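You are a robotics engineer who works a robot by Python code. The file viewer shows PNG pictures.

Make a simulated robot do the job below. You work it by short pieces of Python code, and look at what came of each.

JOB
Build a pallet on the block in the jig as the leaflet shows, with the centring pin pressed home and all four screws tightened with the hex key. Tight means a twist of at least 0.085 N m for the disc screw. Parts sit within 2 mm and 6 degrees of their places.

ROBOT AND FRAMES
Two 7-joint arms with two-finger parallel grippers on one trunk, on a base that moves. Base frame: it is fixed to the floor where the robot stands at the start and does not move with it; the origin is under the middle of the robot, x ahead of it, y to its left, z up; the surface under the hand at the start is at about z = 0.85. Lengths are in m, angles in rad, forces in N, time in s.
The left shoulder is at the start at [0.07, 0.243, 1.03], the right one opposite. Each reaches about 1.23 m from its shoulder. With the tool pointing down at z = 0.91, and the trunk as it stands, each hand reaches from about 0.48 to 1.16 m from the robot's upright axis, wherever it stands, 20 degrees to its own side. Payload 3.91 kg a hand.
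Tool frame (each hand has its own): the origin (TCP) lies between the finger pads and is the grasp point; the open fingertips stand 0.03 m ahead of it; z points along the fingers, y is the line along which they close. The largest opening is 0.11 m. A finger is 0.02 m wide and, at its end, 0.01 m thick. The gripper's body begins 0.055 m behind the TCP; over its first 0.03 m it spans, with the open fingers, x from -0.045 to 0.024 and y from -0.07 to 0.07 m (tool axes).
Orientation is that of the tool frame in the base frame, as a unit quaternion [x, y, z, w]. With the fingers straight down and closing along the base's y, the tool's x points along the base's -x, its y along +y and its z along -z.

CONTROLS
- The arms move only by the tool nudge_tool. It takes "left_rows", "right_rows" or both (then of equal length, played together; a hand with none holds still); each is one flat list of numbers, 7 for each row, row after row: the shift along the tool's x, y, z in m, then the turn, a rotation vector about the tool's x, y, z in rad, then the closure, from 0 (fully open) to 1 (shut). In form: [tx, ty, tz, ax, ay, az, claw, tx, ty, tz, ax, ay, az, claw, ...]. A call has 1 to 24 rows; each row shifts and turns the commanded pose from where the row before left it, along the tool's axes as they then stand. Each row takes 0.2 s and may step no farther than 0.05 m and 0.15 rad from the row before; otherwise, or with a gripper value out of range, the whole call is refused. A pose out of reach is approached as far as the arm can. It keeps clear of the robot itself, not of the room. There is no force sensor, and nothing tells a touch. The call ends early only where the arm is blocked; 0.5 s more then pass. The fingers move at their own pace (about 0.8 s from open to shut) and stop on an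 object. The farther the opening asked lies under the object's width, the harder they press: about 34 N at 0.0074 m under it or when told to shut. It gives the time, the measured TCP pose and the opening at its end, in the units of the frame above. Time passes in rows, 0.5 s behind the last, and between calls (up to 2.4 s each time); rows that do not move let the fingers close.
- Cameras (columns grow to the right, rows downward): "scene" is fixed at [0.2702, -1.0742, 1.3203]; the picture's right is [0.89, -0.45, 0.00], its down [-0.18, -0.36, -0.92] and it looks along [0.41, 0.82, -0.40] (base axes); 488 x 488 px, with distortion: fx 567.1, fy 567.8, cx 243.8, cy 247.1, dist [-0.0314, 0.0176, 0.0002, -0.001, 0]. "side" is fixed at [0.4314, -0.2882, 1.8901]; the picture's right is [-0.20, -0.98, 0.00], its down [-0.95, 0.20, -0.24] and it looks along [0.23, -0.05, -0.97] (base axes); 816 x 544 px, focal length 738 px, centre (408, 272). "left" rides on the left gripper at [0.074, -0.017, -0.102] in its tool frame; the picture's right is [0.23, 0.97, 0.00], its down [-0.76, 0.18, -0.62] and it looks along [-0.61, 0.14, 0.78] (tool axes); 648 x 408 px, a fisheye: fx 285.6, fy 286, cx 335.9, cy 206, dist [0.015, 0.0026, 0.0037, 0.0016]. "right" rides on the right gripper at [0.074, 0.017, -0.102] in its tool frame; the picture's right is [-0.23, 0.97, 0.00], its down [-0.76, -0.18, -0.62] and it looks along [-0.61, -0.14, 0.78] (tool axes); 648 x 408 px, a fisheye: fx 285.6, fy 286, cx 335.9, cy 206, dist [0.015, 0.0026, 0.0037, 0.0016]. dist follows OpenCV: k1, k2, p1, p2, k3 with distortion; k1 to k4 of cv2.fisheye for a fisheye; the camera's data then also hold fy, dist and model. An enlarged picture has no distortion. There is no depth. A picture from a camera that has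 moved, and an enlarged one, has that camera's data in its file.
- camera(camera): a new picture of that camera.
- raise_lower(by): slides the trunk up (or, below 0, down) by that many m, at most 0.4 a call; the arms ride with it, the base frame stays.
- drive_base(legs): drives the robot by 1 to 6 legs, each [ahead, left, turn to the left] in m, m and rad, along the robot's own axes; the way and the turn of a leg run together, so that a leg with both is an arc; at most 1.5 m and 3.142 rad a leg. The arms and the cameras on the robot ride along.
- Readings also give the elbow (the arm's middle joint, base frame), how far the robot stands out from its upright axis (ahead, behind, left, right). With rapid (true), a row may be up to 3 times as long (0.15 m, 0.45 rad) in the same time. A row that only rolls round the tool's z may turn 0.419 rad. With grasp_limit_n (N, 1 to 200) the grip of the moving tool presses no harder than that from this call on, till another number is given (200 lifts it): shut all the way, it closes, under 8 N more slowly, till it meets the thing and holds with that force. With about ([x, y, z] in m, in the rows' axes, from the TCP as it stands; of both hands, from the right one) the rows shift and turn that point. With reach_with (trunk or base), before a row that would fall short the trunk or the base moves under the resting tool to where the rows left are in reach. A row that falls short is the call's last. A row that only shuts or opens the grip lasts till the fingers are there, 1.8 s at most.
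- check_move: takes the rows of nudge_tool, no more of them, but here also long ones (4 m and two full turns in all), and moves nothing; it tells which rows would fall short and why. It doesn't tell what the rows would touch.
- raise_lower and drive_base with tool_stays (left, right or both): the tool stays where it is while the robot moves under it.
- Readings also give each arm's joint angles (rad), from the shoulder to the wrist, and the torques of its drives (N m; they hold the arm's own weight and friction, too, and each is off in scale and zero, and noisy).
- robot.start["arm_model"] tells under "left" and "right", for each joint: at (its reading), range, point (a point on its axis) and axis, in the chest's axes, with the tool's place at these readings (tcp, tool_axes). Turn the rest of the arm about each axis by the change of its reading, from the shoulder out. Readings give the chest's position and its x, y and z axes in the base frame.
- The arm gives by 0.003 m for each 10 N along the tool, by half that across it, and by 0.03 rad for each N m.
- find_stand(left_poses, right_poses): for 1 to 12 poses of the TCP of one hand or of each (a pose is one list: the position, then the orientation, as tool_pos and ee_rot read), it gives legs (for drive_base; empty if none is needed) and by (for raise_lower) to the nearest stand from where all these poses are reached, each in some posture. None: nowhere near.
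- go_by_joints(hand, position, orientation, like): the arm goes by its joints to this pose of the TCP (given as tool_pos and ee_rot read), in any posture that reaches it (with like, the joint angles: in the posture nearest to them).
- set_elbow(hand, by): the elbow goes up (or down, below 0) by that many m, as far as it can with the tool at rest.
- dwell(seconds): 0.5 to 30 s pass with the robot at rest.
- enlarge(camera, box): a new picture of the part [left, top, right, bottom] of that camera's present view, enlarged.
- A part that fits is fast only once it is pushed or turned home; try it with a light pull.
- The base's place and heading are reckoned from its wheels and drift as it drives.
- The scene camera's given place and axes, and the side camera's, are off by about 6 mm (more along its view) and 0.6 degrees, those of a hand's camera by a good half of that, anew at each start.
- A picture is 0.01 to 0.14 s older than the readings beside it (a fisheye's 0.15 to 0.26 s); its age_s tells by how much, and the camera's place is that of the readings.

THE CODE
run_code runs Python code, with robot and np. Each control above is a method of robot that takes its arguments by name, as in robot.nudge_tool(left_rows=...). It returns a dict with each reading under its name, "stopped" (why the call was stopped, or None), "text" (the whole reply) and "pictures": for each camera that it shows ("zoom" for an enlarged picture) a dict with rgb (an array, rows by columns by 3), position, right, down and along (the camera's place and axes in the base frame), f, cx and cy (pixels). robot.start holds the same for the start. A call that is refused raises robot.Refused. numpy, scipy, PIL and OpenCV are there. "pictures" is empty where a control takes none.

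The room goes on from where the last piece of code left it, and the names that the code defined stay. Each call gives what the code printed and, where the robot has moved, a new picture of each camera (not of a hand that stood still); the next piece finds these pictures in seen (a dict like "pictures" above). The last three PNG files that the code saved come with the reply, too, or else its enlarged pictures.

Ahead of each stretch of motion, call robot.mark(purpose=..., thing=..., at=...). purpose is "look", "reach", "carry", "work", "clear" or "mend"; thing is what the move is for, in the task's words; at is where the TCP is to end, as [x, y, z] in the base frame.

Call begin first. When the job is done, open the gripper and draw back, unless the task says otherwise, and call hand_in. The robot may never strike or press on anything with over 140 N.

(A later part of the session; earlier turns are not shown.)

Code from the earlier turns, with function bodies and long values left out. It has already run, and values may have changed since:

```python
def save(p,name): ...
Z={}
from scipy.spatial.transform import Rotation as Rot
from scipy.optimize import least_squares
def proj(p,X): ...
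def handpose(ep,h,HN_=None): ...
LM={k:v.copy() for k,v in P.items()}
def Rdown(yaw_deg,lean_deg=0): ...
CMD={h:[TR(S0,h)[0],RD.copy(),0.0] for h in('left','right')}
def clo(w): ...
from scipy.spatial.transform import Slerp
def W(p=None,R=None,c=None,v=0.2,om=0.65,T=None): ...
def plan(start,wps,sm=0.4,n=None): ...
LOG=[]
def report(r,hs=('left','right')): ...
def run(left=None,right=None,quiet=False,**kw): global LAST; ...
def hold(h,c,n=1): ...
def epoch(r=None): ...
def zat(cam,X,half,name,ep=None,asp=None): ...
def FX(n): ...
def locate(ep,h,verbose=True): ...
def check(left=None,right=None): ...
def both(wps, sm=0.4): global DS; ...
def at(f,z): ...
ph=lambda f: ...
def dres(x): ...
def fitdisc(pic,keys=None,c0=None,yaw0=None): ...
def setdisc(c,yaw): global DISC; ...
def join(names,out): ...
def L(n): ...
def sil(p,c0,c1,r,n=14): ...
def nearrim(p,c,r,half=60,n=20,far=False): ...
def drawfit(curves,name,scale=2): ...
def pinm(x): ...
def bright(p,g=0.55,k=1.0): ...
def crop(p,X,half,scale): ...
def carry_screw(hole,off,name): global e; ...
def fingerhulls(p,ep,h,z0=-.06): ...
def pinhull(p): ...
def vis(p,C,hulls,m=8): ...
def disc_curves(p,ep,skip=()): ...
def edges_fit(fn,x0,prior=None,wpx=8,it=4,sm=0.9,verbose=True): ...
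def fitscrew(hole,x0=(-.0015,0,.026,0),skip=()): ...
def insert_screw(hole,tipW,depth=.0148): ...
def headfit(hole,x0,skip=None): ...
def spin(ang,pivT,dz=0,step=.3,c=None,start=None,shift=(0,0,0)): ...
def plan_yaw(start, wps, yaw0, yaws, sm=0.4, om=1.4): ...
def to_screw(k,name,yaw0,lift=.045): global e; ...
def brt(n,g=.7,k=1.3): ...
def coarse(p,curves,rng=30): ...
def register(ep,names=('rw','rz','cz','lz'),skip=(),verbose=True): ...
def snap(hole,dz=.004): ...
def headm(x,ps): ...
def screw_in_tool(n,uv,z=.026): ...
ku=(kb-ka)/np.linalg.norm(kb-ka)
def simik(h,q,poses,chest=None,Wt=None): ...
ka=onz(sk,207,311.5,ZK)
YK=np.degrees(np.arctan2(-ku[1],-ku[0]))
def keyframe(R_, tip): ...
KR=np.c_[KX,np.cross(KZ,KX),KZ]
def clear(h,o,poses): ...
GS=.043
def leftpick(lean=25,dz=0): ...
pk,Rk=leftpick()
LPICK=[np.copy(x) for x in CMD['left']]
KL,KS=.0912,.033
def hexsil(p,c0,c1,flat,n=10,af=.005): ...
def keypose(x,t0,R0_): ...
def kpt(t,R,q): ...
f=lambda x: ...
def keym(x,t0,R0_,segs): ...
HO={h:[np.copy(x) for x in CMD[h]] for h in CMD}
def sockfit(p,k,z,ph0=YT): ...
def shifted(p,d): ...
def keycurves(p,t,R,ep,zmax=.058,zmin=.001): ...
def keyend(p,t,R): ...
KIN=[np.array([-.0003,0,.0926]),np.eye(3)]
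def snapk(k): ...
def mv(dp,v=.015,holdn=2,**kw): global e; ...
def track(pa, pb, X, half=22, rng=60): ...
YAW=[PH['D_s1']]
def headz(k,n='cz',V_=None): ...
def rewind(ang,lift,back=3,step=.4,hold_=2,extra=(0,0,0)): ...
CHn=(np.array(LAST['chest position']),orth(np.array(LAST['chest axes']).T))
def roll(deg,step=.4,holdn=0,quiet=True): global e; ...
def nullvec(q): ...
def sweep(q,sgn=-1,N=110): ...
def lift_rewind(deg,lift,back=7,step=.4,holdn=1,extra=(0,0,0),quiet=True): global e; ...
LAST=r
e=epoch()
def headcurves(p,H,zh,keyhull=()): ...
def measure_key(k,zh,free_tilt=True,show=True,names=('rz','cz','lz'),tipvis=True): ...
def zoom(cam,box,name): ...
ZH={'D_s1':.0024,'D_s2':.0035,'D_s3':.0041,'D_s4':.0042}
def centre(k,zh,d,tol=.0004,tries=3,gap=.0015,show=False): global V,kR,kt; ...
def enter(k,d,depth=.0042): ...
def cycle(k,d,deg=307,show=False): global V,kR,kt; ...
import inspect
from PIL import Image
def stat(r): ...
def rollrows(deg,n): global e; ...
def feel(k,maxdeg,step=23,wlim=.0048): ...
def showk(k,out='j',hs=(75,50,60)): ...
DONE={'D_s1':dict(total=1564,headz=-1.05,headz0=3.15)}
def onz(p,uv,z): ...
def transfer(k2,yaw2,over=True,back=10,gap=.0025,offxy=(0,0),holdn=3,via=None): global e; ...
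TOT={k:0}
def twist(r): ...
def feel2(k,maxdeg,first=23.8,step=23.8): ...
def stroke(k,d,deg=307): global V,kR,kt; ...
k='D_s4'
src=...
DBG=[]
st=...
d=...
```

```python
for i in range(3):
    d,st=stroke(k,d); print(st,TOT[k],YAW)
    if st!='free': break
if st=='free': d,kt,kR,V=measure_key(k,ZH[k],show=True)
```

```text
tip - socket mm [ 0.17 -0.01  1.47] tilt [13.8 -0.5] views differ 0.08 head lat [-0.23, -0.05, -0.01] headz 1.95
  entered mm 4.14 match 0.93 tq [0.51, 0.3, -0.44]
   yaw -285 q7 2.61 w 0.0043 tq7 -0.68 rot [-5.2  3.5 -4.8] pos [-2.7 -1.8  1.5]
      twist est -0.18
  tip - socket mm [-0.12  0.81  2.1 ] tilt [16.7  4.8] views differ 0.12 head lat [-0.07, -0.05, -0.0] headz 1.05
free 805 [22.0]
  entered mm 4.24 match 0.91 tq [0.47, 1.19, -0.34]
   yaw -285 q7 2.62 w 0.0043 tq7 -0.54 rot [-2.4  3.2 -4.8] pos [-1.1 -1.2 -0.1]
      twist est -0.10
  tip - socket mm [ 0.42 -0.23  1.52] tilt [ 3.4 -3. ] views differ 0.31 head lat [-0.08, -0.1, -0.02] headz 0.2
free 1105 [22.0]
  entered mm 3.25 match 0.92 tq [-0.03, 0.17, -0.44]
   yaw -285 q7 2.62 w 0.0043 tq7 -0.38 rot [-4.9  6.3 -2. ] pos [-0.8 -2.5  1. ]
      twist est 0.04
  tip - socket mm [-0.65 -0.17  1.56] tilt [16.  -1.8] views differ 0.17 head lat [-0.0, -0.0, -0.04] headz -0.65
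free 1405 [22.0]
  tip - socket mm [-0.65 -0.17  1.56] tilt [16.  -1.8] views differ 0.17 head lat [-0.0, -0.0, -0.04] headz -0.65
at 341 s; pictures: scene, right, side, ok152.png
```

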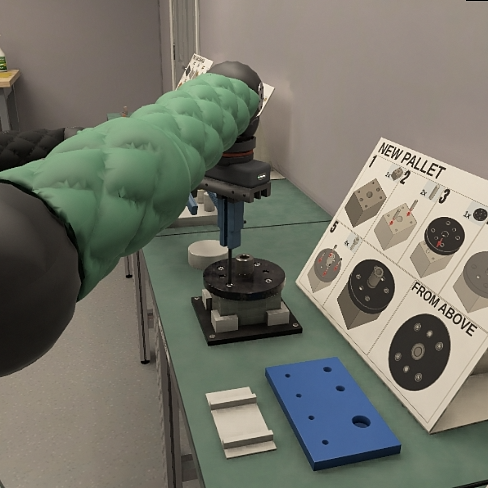

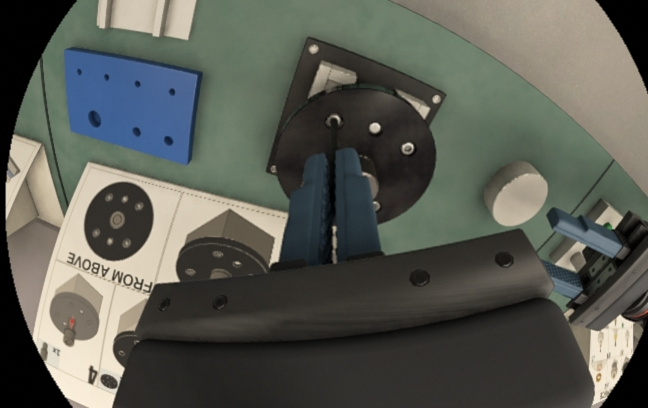

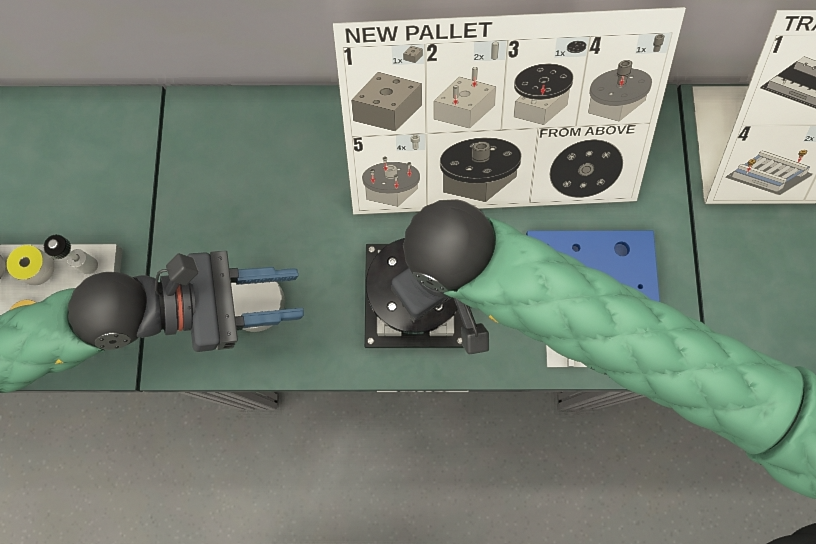

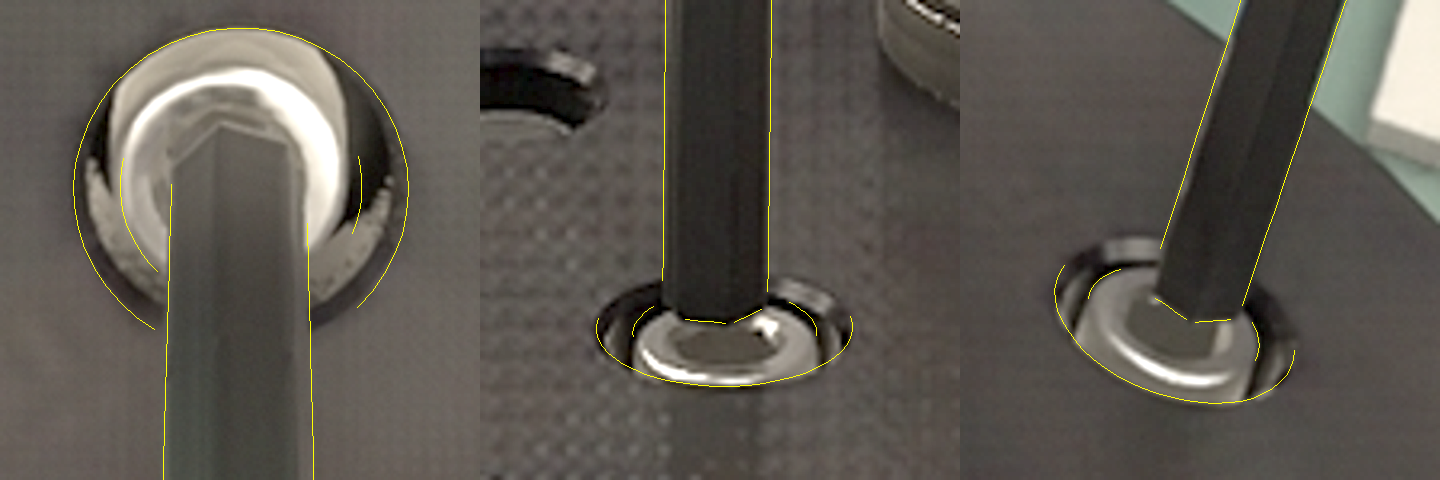

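```python
d,ok=centre(k,ZH[k],d,tol=.001)
if ok and enter(k,d):
    TOT[k]-=7; res=feel2(k,260,first=95); print(res,TOT)
    snapk(k); print(headz(k,V_={'cz':FX('cz')})); showk(k,'j%d'%e)
```

```text
entered mm 0.12 match 0.98 tq [0.71, 0.92, -0.37]
at 342 s; pictures: scene, side, 601_zoom.png
```

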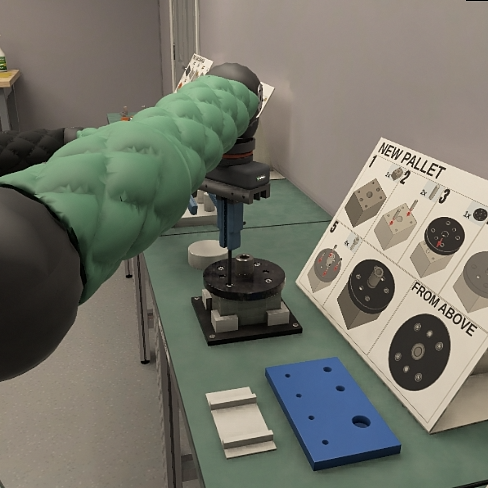

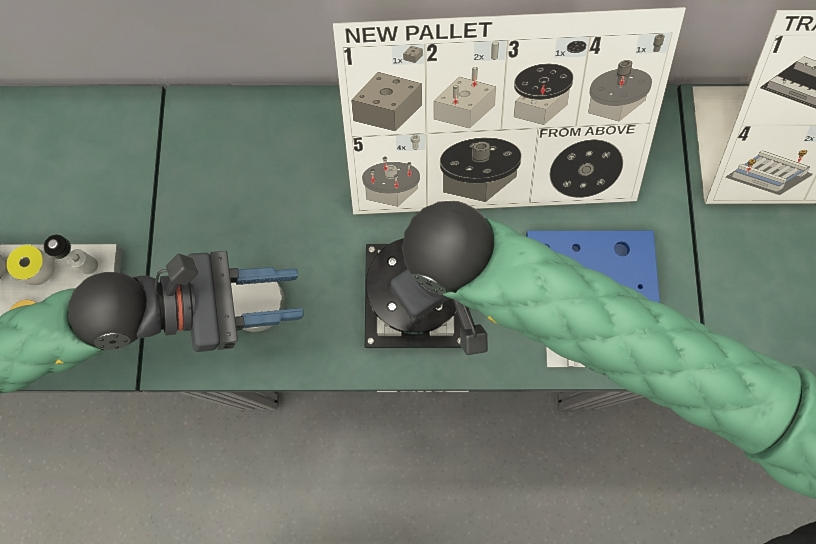

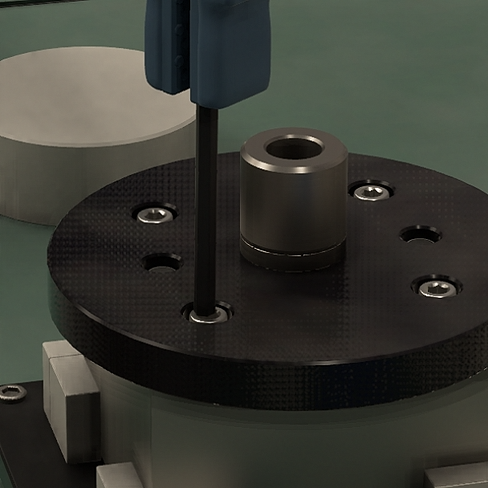

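```python
report(LAST,('right',)); snapk(k); d,kt,kR,V=measure_key(k,ZH[k],show=True,tipvis=False); showk(k,'j%d'%e); print(CMD['right'][0]-LM[k]-[0,0,ZH[k]+.0926],ZH[k])
```

```text
right t=341.9 [ 0.6107 -0.3655  1.0206] err mm [-1.1 -1.2  2.8] rot mrad [ 4.3 -1.2  0.2] w 0.0043 
   q [-0.843, 1.969, 1.119, 2.117, -1.232, 1.623, -2.634] tq [33.3, 28.24, 17.8, -4.38, 0.71, 0.92, -0.37] elb [0.2603, -0.7292, 1.1751]
  tip - socket mm [-0.38  1.12 -1.29] tilt [13.3 -5.8] views differ 0.12 head lat [-0.02, -0.03, 0.02] headz -0.65
[ 0.0022  0.002  -0.0041] 0.00019722222222222255
at 342 s; pictures: ok153.png, j153.png
```

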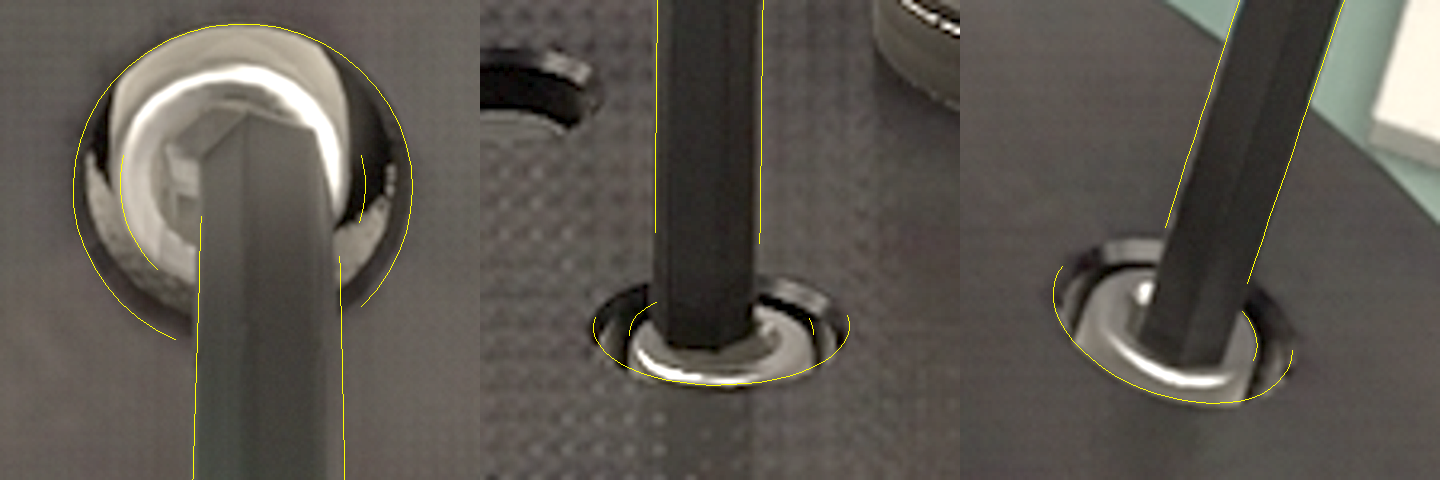

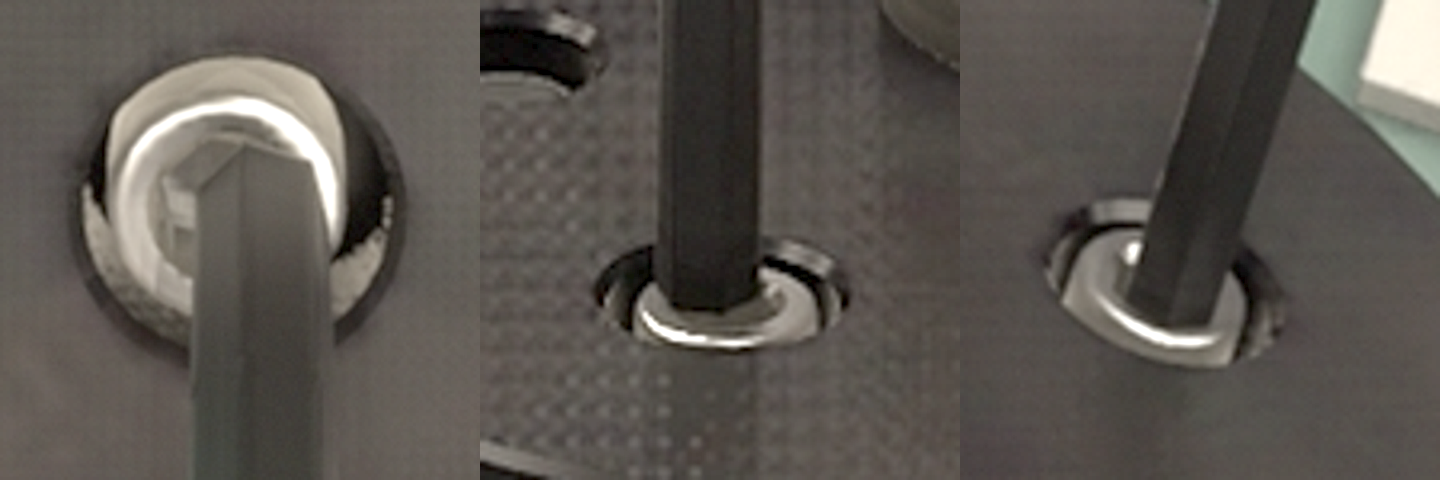

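```python
robot.mark(purpose='mend',thing='hex key missed the near right socket',at=[float(x) for x in CMD['right'][0]+[.0003,-.001,0]])
p0=CMD['right'][0]
A=plan(CMD['right'],[W(p0+[0,0,.004],v=.02),W(p0+[.0003,-.001,.0052],T=.2)],sm=.2); run(right=A+[A[-1]]*2); e=epoch()
snapk(k); d,kt,kR,V=measure_key(k,ZH[k],show=True)
d,ok=centre(k,ZH[k],d,tol=.0008)
if ok and enter(k,d):
    robot.mark(purpose='work',thing='near right screw (tighten with the hex key)',at=[float(x) for x in CMD['right'][0]])
    TOT[k]-=7; res=feel2(k,260,first=95); print(res,TOT)
    snapk(k); print(headz(k,V_={'cz':FX('cz')})); showk(k,'j%d'%e)
```

```text
right t=343.0 [ 0.6123 -0.3681  1.0241] err mm [ 0.2 -2.8  1.1] rot mrad [5.1 5.1 0.2] w 0.0043 
   q [-0.838, 1.969, 1.117, 2.11, -1.225, 1.63, -2.639] tq [36.75, 29.28, 21.7, -5.43, 0.07, 0.52, -0.26] elb [0.258, -0.7283, 1.1782]
  tip - socket mm [ 0.32 -0.93  1.92] tilt [16.7 -6.2] views differ 0.11 head lat [-0.05, -0.09, -0.0] headz -0.65
  tip - socket mm [ 0.06 -0.    0.97] tilt [16.6 -4.7] views differ 0.08 head lat [-0.08, 0.02, 0.01] headz -0.65
  entered mm 3.08 match 0.93 tq [0.31, 0.8, -0.33]
   yaw -73 q7 -0.99 w 0.0043 tq7 -0.45 rot [-8.8  1.5 -0.1] pos [-1.1 -1.8 -0.5]
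      twist est 0.02
   yaw -97 q7 -0.59 w 0.0043 tq7 -0.34 rot [-6.8  4.7  5.5] pos [-1.2 -1.4 -0.5]
      twist est 0.16
   yaw -121 q7 -0.18 w 0.0043 tq7 -0.23 rot [-1.2  6.2  6. ] pos [-1.2 -1.8 -0.5]
      twist est 0.23
   yaw -144 q7 0.23 w 0.0044 tq7 -0.15 rot [-1.8  5.7  2.6] pos [-1.2 -1.3 -0.5]
      twist est 0.24
   yaw -168 q7 0.63 w 0.0044 tq7 0.00 rot [3.4 6.4 8.5] pos [-0.8 -1.6 -0.4]
      twist est 0.40
(190.20000000000002, True) {'D_s3': 1553.3999999999999, 'D_s2': 1573.6999999999994, 'D_s4': 1588.1999999999998}
(np.float64(-0.75), 127)
at 349 s; pictures: scene, right, side, ok154.png, j161.png
```

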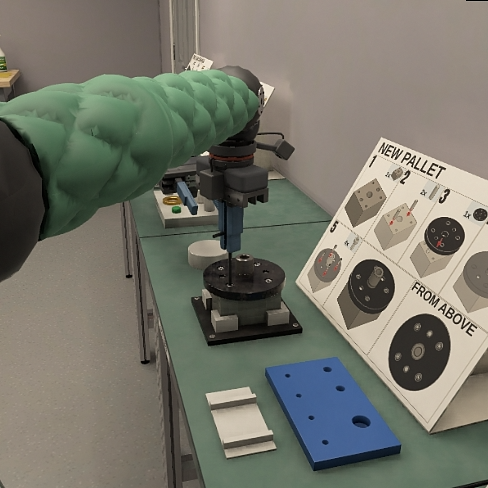

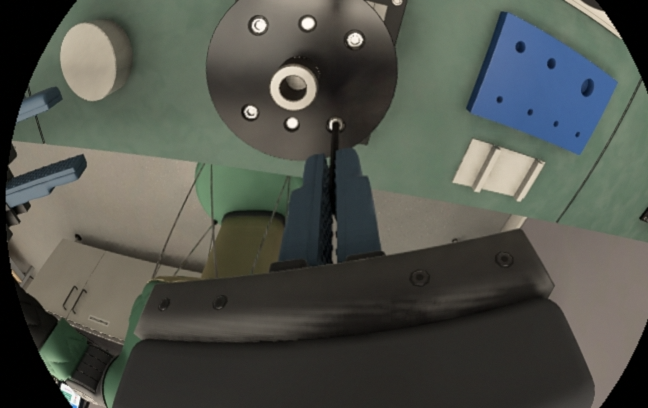

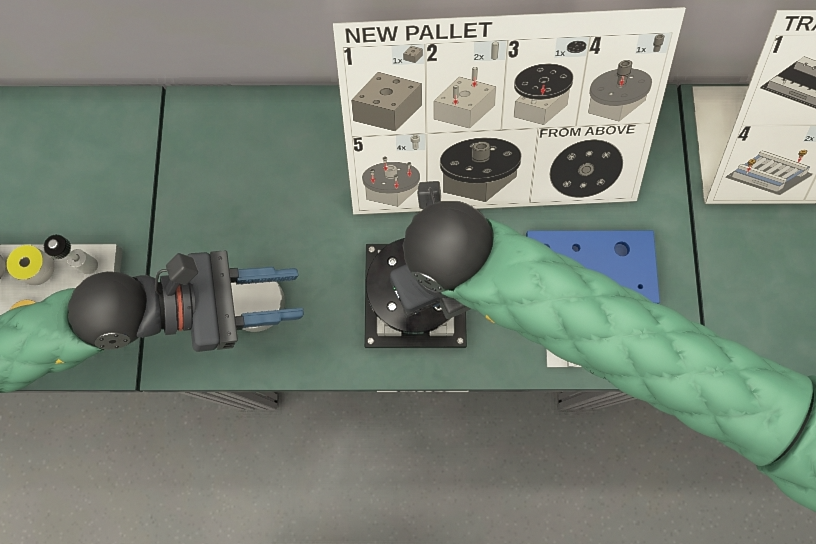

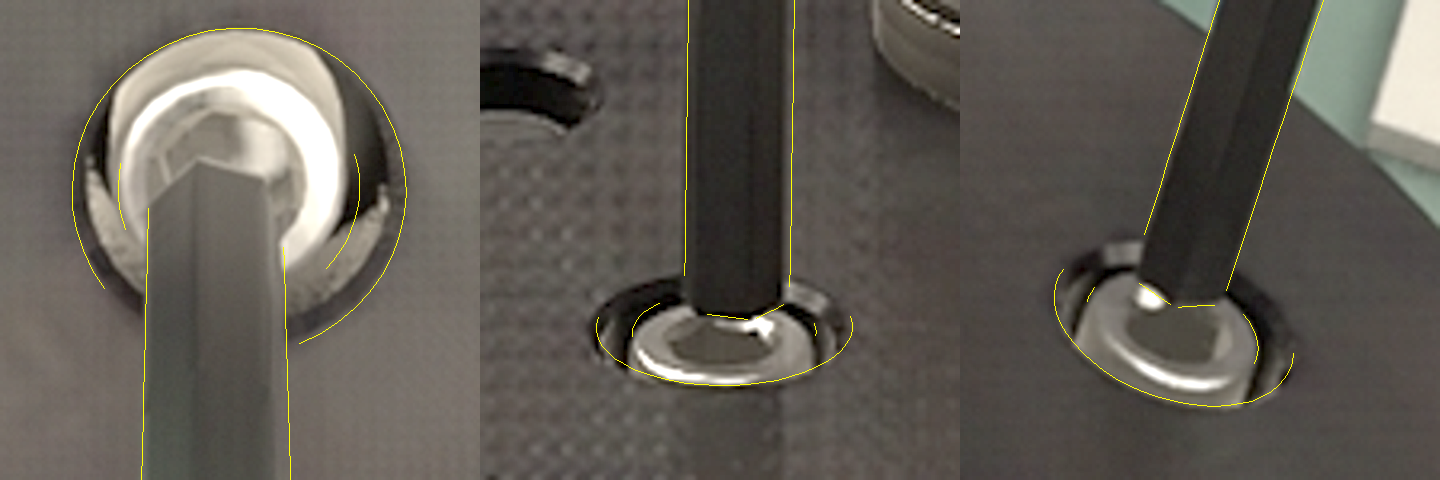

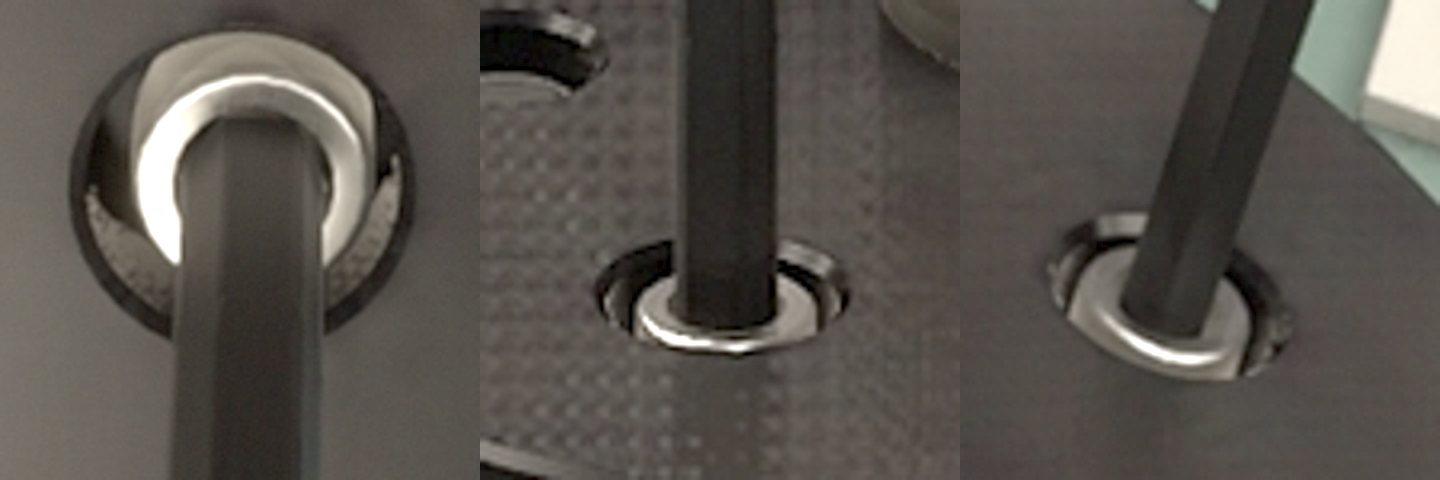

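```python
DONE['D_s4']=dict(total=1588,headz=-.75,headz0=3.4)
import linecache
names=[n for n in linecache.cache if n.startswith('code')]
print(len(names))
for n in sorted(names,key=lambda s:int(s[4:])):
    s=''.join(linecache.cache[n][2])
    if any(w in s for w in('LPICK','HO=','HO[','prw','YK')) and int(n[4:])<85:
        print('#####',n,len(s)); 
print(HO,LPICK,YK,ka)
```

```text
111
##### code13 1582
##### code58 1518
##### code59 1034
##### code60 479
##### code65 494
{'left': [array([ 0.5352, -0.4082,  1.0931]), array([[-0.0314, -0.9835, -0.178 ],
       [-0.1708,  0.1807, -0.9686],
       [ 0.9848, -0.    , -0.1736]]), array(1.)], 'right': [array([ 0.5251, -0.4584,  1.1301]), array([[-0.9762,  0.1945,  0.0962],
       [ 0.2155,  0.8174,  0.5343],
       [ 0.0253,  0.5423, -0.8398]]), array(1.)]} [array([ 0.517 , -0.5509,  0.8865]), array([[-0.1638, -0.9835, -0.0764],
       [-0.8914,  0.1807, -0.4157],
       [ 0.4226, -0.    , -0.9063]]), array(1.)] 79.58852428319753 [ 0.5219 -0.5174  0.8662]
at 349 s; pictures: none, as the robot has not moved
```

```python
for c,l in LOG:
    if 103<l['t']<118: print(round(l['t'],1),l['left_joint angles'],l['left_elbow'],l['left_width'],'| err',((np.array(l['left_tool_pos'])-c['left'][0])*1000).round(1),'| R',l['right_joint angles'],((np.array(l['right_tool_pos'])-c['right'][0])*1000).round(1))
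p,R,c=CMD['right']; y0=YAW[0]
B0=[(p+[0,0,.0003],Rdown(y0+12),c),(p+[0,0,.003],Rdown(y0+12),c)]
pH,RH=HO['right'][0],HO['right'][1]
sl=Slerp([0,1],Rot.concatenate([Rot.from_matrix(Rdown(y0+12)),Rot.from_matrix(RH)]))
B=B0+plan(B0[-1],[W(p+[0,0,.013],v=.04),W(p+[-.012,-.012,.05],Rdown(y0+12+22),v=.1,om=.7),W(pH,RH,v=.15,om=.7)])
pL,RL=HO['left'][0],HO['left'][1]
Tb=len(B)*.2
A=plan(CMD['left'],[W(T=Tb-2.4),W(pL-RL[:,2]*.11+[0,0,0],RL,clo(.028),v=.11),W(pL-RL[:,2]*.04,v=.1),W(pL,v=.05),W(T=.4)])
def body(h,pose,w=.03):
    sg=-1 if h=='left' else 1
    P_=[(0,0,.02,.025),(0,0,-.02,.03),(-.01,.04,-.075,.04),(-.01,-.04,-.075,.04),(0,0,-.12,.05),(0,0,-.19,.06),(.085,sg*.017,-.115,.035)]
    return [(pose[0]+pose[1]@np.array(q[:3]),q[3]) for q in P_]
N=max(len(A),len(B)); gaps=[]
for i in range(N):
    a=A[min(i,len(A)-1)]; b=B[min(i,len(B)-1)]
    gaps.append(min(np.linalg.norm(x-y)-r1-r2 for x,r1 in body('left',a) for y,r2 in body('right',b)))
print(len(A),len(B),(np.array(gaps)*1000).round())
o=simik('right',LAST['right_joint angles'],[tuple(CMD['right'])]+B,CHn); print(o[-1])
o=simik('left',LAST['left_joint angles'],[tuple(CMD['left'])]+A,CHn); print(o[-1],clear('left',o,A))
print(np.array([b[0]+b[1]@[0,0,.0926] for b in B])[:12].round(3))
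check(A,B)
print([n for n in Z.keys()])
```

```text
104.1 [1.77, -0.328, -1.656, 1.415, -1.358, 1.014, -0.03] [0.5611, 0.0349, 1.12] 0.0262 | err [-1.7  1.   0.6] | R [-0.3, 1.688, 1.031, 1.815, -0.731, 1.813, -2.295] [-0.1 -0.6  1.4]
104.6 [1.77, -0.33, -1.655, 1.414, -1.356, 1.016, -0.031] [0.5611, 0.0349, 1.12] 0.0044 | err [-2.3  0.9  1.2] | R [-0.3, 1.688, 1.031, 1.815, -0.731, 1.813, -2.295] [-0.1 -0.6  1.4]
108.0 [1.573, 0.117, -1.354, 1.864, -1.515, 0.374, 0.003] [0.6101, 0.267, 1.0278] 0.0044 | err [-1.8  0.2  1.1] | R [-0.328, 1.686, 1.066, 1.808, -0.733, 1.822, -2.293] [ 0.1 -0.5  1.3]
110.6 [1.573, 0.115, -1.356, 1.862, -1.515, 0.375, 0.005] [0.6101, 0.267, 1.0278] 0.0044 | err [-2.   0.1  1. ] | R [-0.386, 1.641, 0.941, 2.07, -0.846, 1.59, -2.169] [-1.3  0.6 -0.2]
112.0 [1.574, 0.115, -1.356, 1.862, -1.517, 0.374, 0.007] [0.6103, 0.2709, 1.0275] 0.0044 | err [-1.6 -0.3  0. ] | R [-0.384, 1.628, 0.941, 2.068, -0.846, 1.587, -2.211] [-1.7  0.  -0.5]
112.8 [1.573, 0.117, -1.356, 1.864, -1.517, 0.372, 0.0] [0.61, 0.2692, 1.0259] 0.0218 | err [-0.4  0.5  0.8] | R [-0.384, 1.628, 0.939, 2.07, -0.848, 1.588, -2.21] [ 0.5  0.  -1. ]
117.0 [1.431, 0.546, -1.314, 2.005, -1.33, 0.586, -0.298] [0.5443, 0.4895, 0.9654] 0.0397 | err [-0.4  0.   1.9] | R [-0.618, 2.122, 0.784, 1.974, -1.138, 1.471, -2.21] [-0.8 -2.   1.6]
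33 24 [123. 125. 126. 130. 138. 145. 153. 160. 167. 173. 180. 186. 189. 182. 169. 155. 142. 129. 116. 103.  91.  79.  65.  48.  29.  14.   3.  -5. -13. -17. -19.
 -19. -19.]
(array([-0.5756,  1.6087,  1.1299,  2.0684, -0.8564,  1.6021, -2.2136]), array([ 0.1138, -0.7793,  1.0648]))
(array([ 1.5775,  0.1113, -1.3699,  1.8578, -1.5089,  0.3684,  0.0018]), array([0.6124, 0.2687, 1.0362])) 0.0798866223879844
[[ 0.612 -0.364  0.925]
 [ 0.612 -0.364  0.928]
 [ 0.612 -0.364  0.93 ]
 [ 0.611 -0.365  0.936]
 [ 0.609 -0.367  0.947]
 [ 0.605 -0.372  0.96 ]
 [ 0.601 -0.376  0.971]
 [ 0.599 -0.38   0.978]
 [ 0.598 -0.383  0.983]
 [ 0.596 -0.386  0.987]
 [ 0.594 -0.388  0.991]
 [ 0.592 -0.39   0.996]]
check: every row is in reach
['s_block', 's_disc', 's_tray', 'c_block', 'c_tray', 'c_disc', 'c_key', 's_key', 's_l5', 'r_tray', 'r_block', 'c_rf', 'c_lf', 's_rf', 'r_f1', 'r_f2', 's_lf', 'c_rf2', 'c_lf2', 'l_f1', 'l_f2', 'c_tray2', 'r1a', 'r1b', 'c1a', 'r2a', 'c2a', 'r3a', 'r3b', 'c3a', 'r4a', 'c4a', 'r5a', 'c5a', 's5a', 'r6a', 'c6a', 'r6b', 'r7a', 'c7a', 'c8a', 'r8a', 'l8a', 'c8b', 's8b', 'c9a', 's9a', 'c10', 's10', 'r10', 'l10', 'c11', 's11', 'c12', 's12', 'l12', 'r13', 'c13', 'l13', 'c14', 'l14', 'r14', 'c15', 'l15', 's16', 'r16', 'c16', 'rz', 'rw', 'cz', 'lz', 's20', 'r20', 'c20', 's23', 'l30', 'c30', 's30', 'l31', 'r31', 's31', 'c31', 'l32', 'r32', 's32', 'c32', 'r33', 'l34', 'r34', 'c34', 'g1', 'g2', 'g3', 'skD_s2', 'skD_s3', 'skD_s4']
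at 349 s; pictures: scene, side
```

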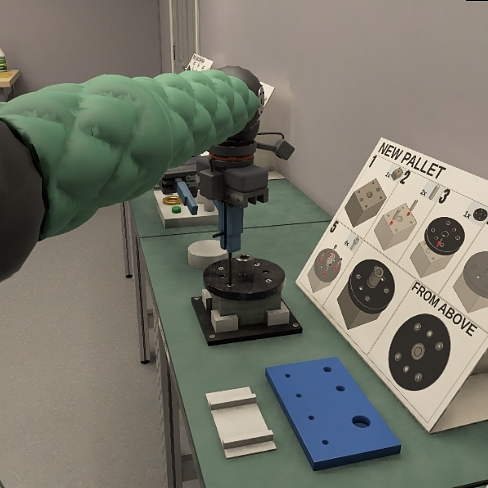

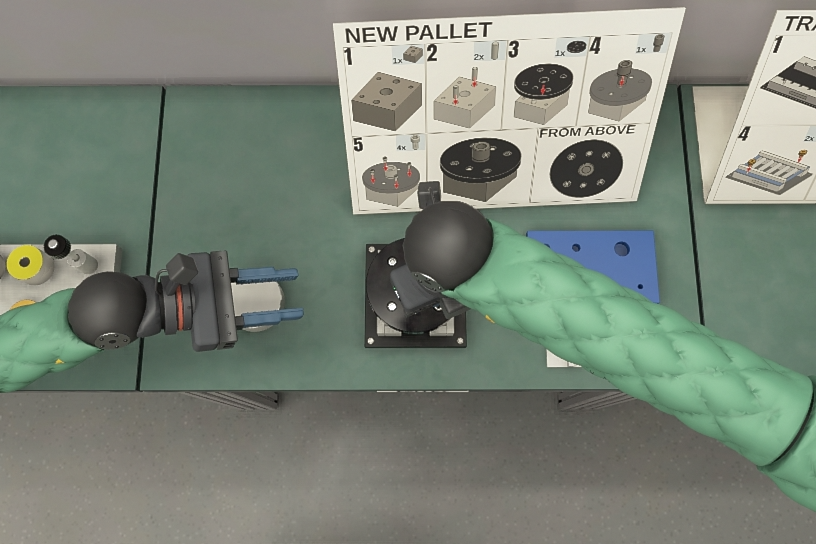

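```python
A=plan(CMD['left'],[W(T=1.5),W(pL-RL[:,2]*.11,RL,clo(.028),v=.115),W(pL-RL[:,2]*.03,v=.085)],n=24)
gaps=[min(np.linalg.norm(x-y)-r1-r2 for x,r1 in body('left',a) for y,r2 in body('right',b)) for a,b in zip(A,B)]
print(len(A),len(B),(np.array(gaps)*1000).round())
o=simik('left',LAST['left_joint angles'],[tuple(CMD['left'])]+A,CHn); print(clear('left',o,A))
if min(gaps[:-3])>.02 and check(A,B):
    robot.mark(purpose='carry',thing='hex key, back to the left hand',at=[float(x) for x in pH])
    r=run(A,B); r=robot.dwell(seconds=.5); LAST=r; e=epoch(); report(r)
    t,R=handpose(e,'right'); mid=t+R@[0,0,.045]
    zat('left',t+R@[-.005,0,.04],100,'l40'); zat('right',t+R@[0,0,.05],70,'r40'); zat('scene',mid,60,'c40'); zat('side',mid,46,'s40')
    def sidebyside(ns,out,g=.75,b=1.25):
        ims=[np.asarray(bright(FX(n),g,b)['rgb']).astype(np.uint8) for n in ns]; h=max(i.shape[0] for i in ims)
        Image.fromarray(np.hstack([np.pad(i,((0,h-i.shape[0]),(0,0),(0,0))) for i in ims])).save(out+'.png')
    sidebyside(['l40','r40'],'oa'); sidebyside(['s40','c40'],'ob')
```

```text
24 24 [123. 125. 126. 130. 138. 145. 153. 160. 160. 151. 138. 125. 112.  99.  87.  76.  65.  55.  44.  32.  21.  11.   5.   3.]
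0.07980581384556869
check: every row is in reach
left t=354.3 [ 0.5388 -0.3785  1.0997] err mm [-1.7  0.7  1.4] rot mrad [1.4 0.4 3.9] w 0.0288 
   q [1.553, 0.169, -1.34, 1.902, -1.484, 0.393, -0.037] tq [45.67, -1.02, 23.32, -10.48, -0.1, -1.89, -0.77] elb [0.6084, 0.2978, 1.029]
right t=354.3 [ 0.5241 -0.4605  1.1312] err mm [-1.  -2.1  1.1] rot mrad [1.4 1.5 5.7] w 0.0043 
   q [-0.548, 1.613, 1.098, 2.075, -0.86, 1.595, -2.215] tq [22.57, 47.5, 20.12, -4.91, 0.4, 0.22, -0.35] elb [0.1116, -0.7817, 1.0663]
left t=354.8 [ 0.5389 -0.3786  1.0997] err mm [-1.6  0.6  1.4] rot mrad [1.4 0.4 3.9] w 0.0288 
   q [1.553, 0.169, -1.34, 1.902, -1.484, 0.393, -0.037] tq [46.28, 0.92, 24.04, -10.26, -0.1, -1.62, -0.86] elb [0.6084, 0.2978, 1.029]
right t=354.8 [ 0.5242 -0.4607  1.131 ] err mm [-0.9 -2.3  0.9] rot mrad [-0.2  4.7  2.5] w 0.0043 
   q [-0.548, 1.613, 1.098, 2.075, -0.86, 1.595, -2.215] tq [22.78, 49.03, 20.58, -4.69, 0.57, 0.1, -0.34] elb [0.1116, -0.7817, 1.0663]
at 355 s; pictures: scene, right, left, side, s40.png, oa.png, ob.png
```

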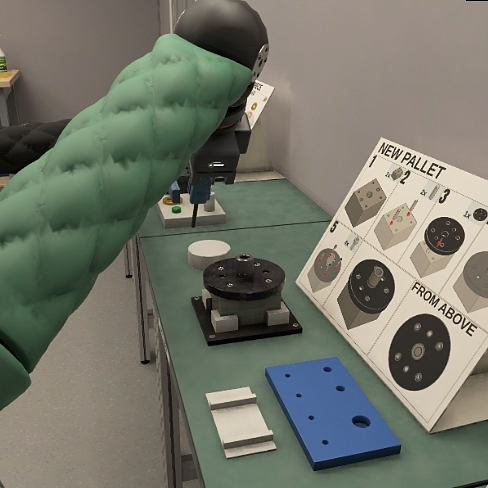

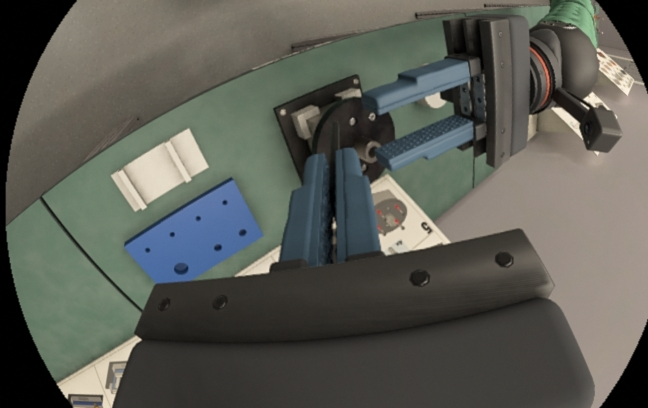

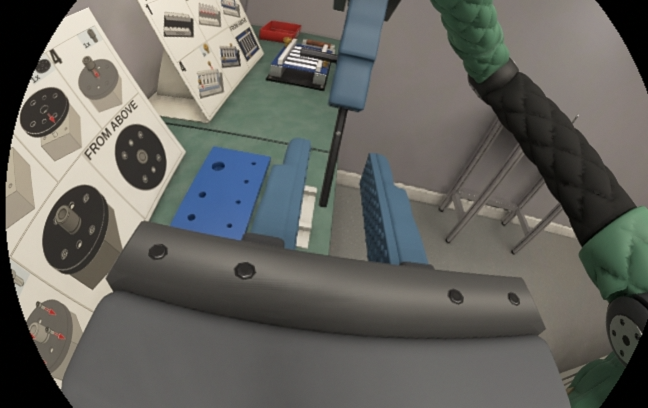

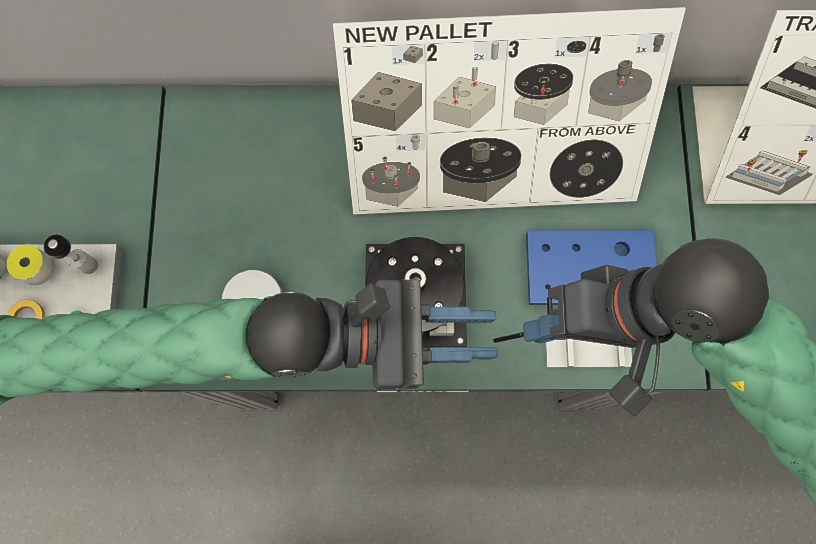

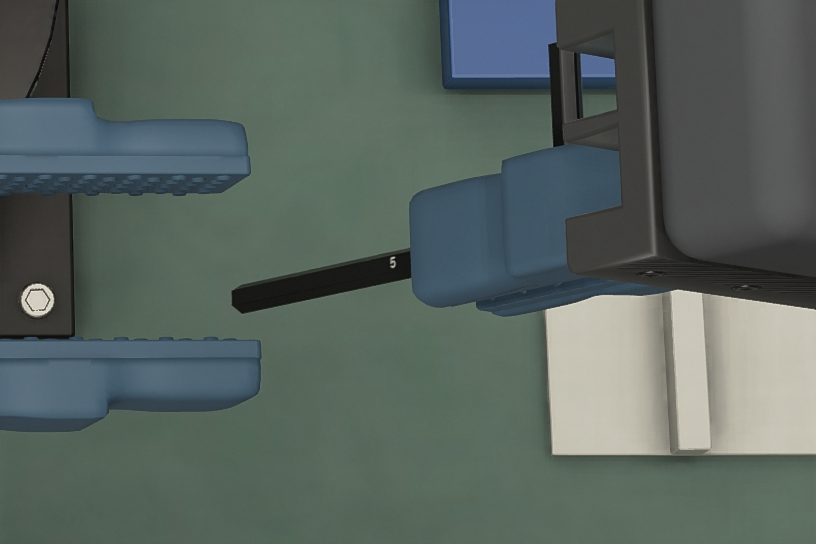

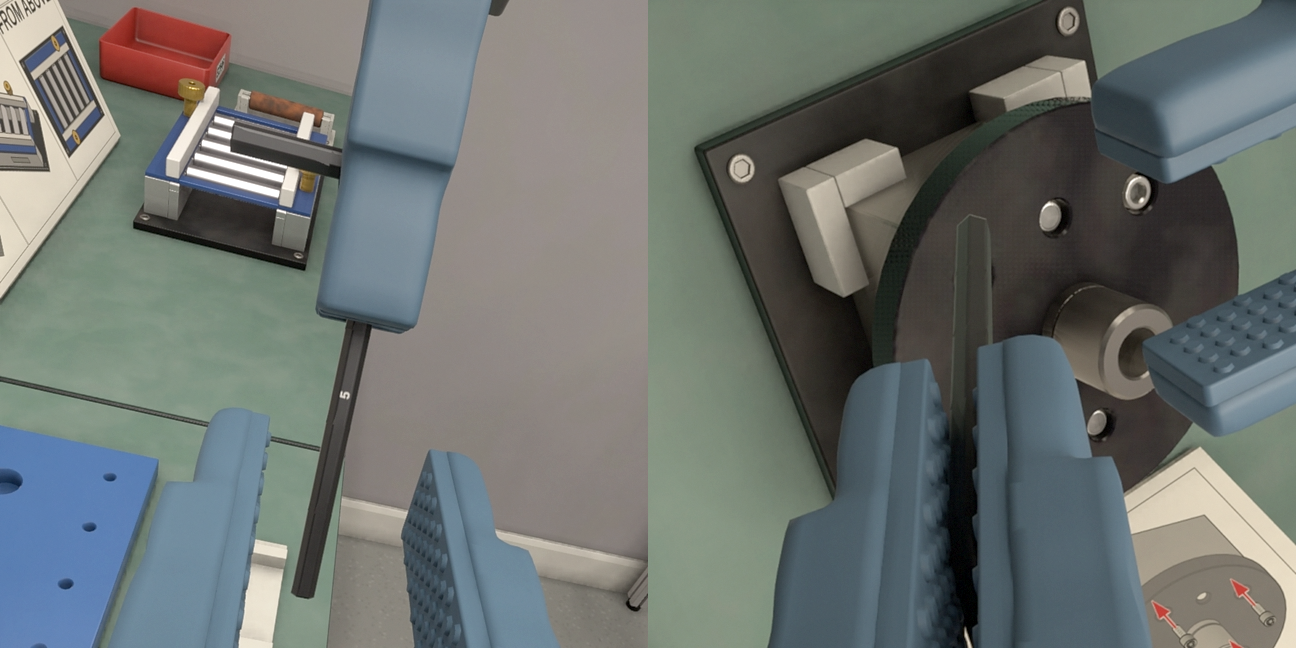

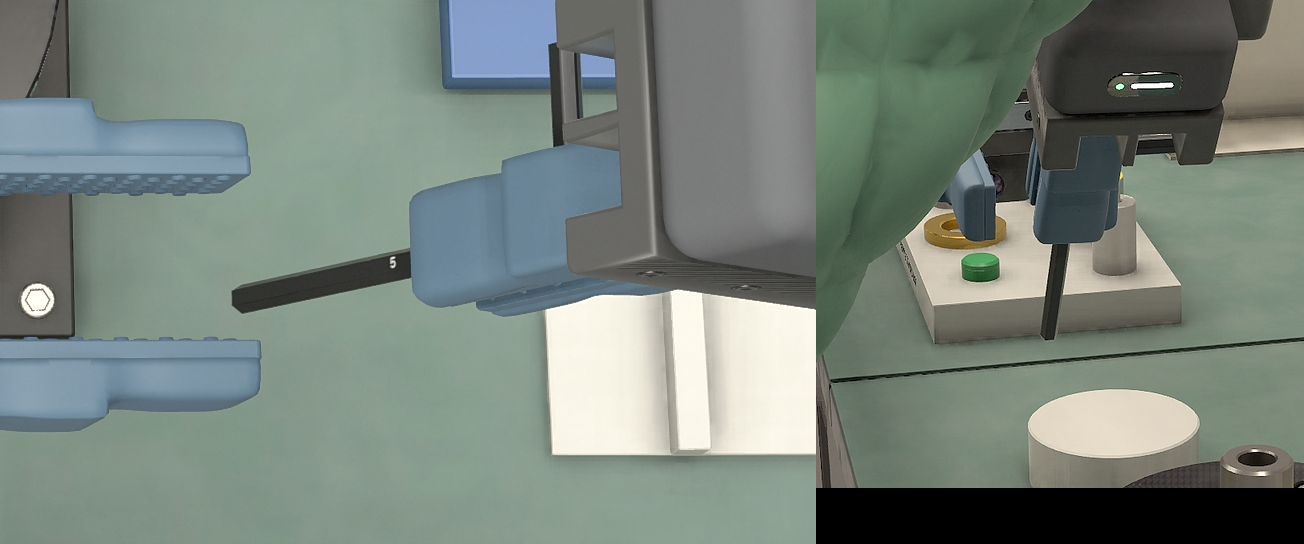

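```python
l40,s40,c40=FX('l40'),FX('s40'),FX('c40')
t,R=handpose(e,'right'); t0,R0_=t+R@KIN[0],R@KIN[1]; lt,lR=handpose(e,'left')
for p_,q,uv in[(l40,(0,0,0),(303,596)),(l40,(-KS,0,-KL),(233,136)),(s40,(0,0,0),(235,300)),(s40,(-KS,0,-KL),(566,44)),(c40,(0,0,0),(232,338))]: print(proj(p_,kpt(t0,R0_,q))[0].round(1),uv)
pts=[(l40,(0,0,0),(303,595)),(l40,(-KS,0,-KL),(233,136))]
f=lambda x:np.r_[np.concatenate([(proj(p_,kpt(*keypose(x,t0,R0_),q))[0]-uv)/2 for p_,q,uv in pts]),x[:3]/.003,x[3:]/.012]
s=least_squares(f,np.zeros(6),x_scale=.001); kt,kR=keypose(s.x,t0,R0_)
segs=[(l40,(0,0,-.003),(0,0,-.03)),(l40,(0,0,-.03),(0,0,-.058)),(l40,(-.014,0,-KL),(-.031,0,-KL))]
x=edges_fit(lambda x:keym(x,kt,kR,segs),np.zeros(6),prior=[.0007]*3+[.01]*3,wpx=5); drawfit(keym(x,kt,kR,segs),'oc',1); kt,kR=keypose(x,kt,kR)
print('shift from reading',((kt-t0)*1000).round(1),np.degrees(Rot.from_matrix(kR@R0_.T).as_rotvec()).round(1))
G=kpt(kt,kR,(0,0,-GS)); print('grip point in left tool frame',lR.T@(G-lt),'key axes in left',(lR.T@kR).round(3))
print('at first pick',Rk.T@(ka+ku*GS-pk),(Rk.T@KR).round(3))
print('right fingertip corners in left',[(lR.T@(t+R@np.array([sx*.01,sy*.0125,.03])-lt)).round(4) for sx in(1,-1) for sy in(1,-1)])
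save(bright(FX('s_key'),.9,1.0),'od.png'); save(FX('l30'),'oe.png')
```

```text
[302.3 598.3] (303, 596)
[226.6 142.5] (233, 136)
[245.1 307. ] (235, 300)
[564.6  50.7] (566, 44)
[229.1 335.3] (232, 338)
fit [ 0.0002 -0.0001 -0.     -0.0002 -0.0014 -0.0001] med px 0.5
shift from reading [ 0.  -0.4  1. ] [-0.1 -0.5 -0.3]
grip point in left tool frame [0.0007 0.0003 0.0576] key axes in left [[ 0.012  0.386 -0.922]
 [ 0.999 -0.046 -0.006]
 [-0.045 -0.921 -0.386]]
at first pick [ 0.     -0.      0.0235] [[ 0.     0.423 -0.906]
 [ 1.     0.     0.   ]
 [ 0.    -0.906 -0.423]]
right fingertip corners in left [array([0.0228, 0.0095, 0.0531]), array([0.0131, 0.0107, 0.0761]), array([ 0.0223, -0.0105,  0.0539]), array([ 0.0127, -0.0093,  0.077 ])]
Traceback (most recent call last):
  File "code15", line 12, in FX
    def FX(n): return fix(Z[n],Z[n]['cam'],Z[n]['ep'])
                      ~~~^^^^^^^^^^^^^^^^^^^^^^^^^^^^^
  File "code9", line 41, in fix
    t,R=campose(cam,ep,CAL_,HN_); q=dict(pic)
        ~~~~~~~^^^^^^^^^^^^^^^^^
  File "code9", line 38, in campose
    ht,hR=handpose(ep,cam,HN_); t,R=MNT[cam]
          ~~~~~~~~^^^^^^^^^^^^
  File "code9", line 33, in handpose
    e=EP[ep][h]; d=(HN if HN_ is None else HN_).get((ep,h),np.zeros(6))
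      ~~~~~~^^^
KeyError: 'side'
at 355 s; pictures: oc.png
```

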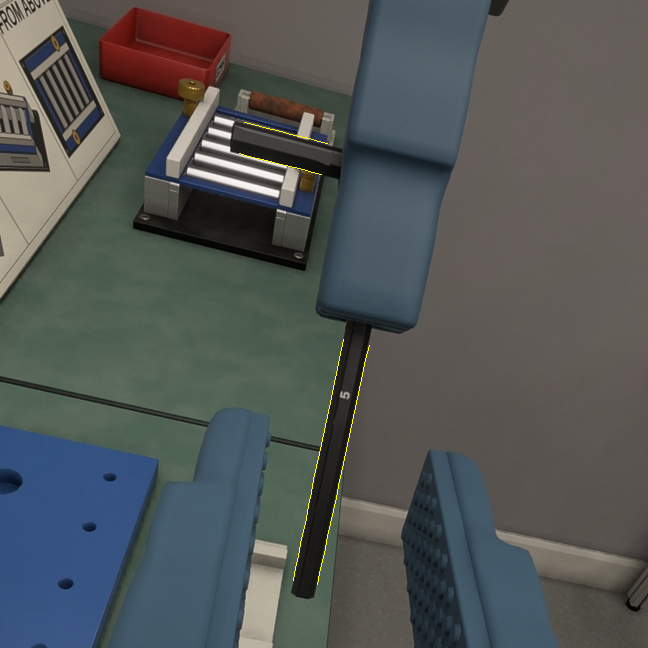

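```python
pl,Rl_,_=CMD['left']; gp=pl+Rl_@np.array([.0005,.0003,.0338])
robot.mark(purpose='reach',thing='hex key, in the right hand',at=[float(x) for x in gp])
A=plan(CMD['left'],[W(gp,c=clo(.014),v=.05)],sm=.3); A+=[(A[-1][0],A[-1][1],clo(.012)),(A[-1][0],A[-1][1],1.0)]
r=run(left=A); report(r,['right'])
if .0035<r['left_width']<.006:
    robot.mark(purpose='clear',thing='hex key (right hand lets go)',at=[float(x) for x in CMD['right'][0]])
    r=run(right=hold('right',clo(.024))); e=epoch(); report(r,['left'])
    t,R=handpose(e,'right'); mid=t+R@[0,0,.045]
    zat('left',t+R@[-.005,0,.03],100,'l41'); zat('right',t+R@[0,0,.04],70,'r41'); sidebyside(['l41','r41'],'oa')
Image.fromarray(np.hstack([np.pad(np.asarray(Z[n]['rgb']).astype(np.uint8),((0,648-Z[n]['rgb'].shape[0]),(0,0),(0,0))) for n in('s_key','l30','c30')])).save('od.png')
```

```text
left t=357.1 [ 0.5334 -0.4109  1.0922] err mm [-0.8  1.  -0.7] rot mrad [ 0.4 -0.1 -1.2] w 0.0046 
   q [1.56, 0.113, -1.372, 1.864, -1.532, 0.365, 0.0] tq [45.38, 2.22, 23.1, -9.91, -0.02, -1.74, -0.81] elb [0.6101, 0.2657, 1.034]
right t=357.1 [ 0.5239 -0.4606  1.1307] err mm [-1.2 -2.2  0.6] rot mrad [-0.2  4.7  2.5] w 0.0043 
   q [-0.63, 1.606, 1.175, 2.08, -0.867, 1.593, -2.213] tq [23.77, 47.1, 21.81, -4.31, 0.41, -0.16, -0.41] elb [0.1134, -0.7809, 1.0678]
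right t=357.7 [ 0.5246 -0.4604  1.131 ] err mm [-0.5 -2.   0.9] rot mrad [-3.4 -1.3  2.8] w 0.0238 
   q [-0.628, 1.607, 1.175, 2.082, -0.873, 1.592, -2.217] tq [23.44, 44.96, 20.84, -3.21, 0.42, 0.07, -0.52] elb [0.1134, -0.7809, 1.0678]
left t=357.7 [ 0.533  -0.4108  1.0921] err mm [-1.2  1.1 -0.8] rot mrad [ 2.2 -2.3 -1.4] w 0.0046 
   q [1.56, 0.112, -1.372, 1.864, -1.529, 0.367, -0.005] tq [46.74, 1.75, 25.8, -8.27, -0.28, -1.81, -0.79] elb [0.6144, 0.2685, 1.0309]
at 358 s; pictures: scene, right, left, side, r41.png, oa.png, od.png
```

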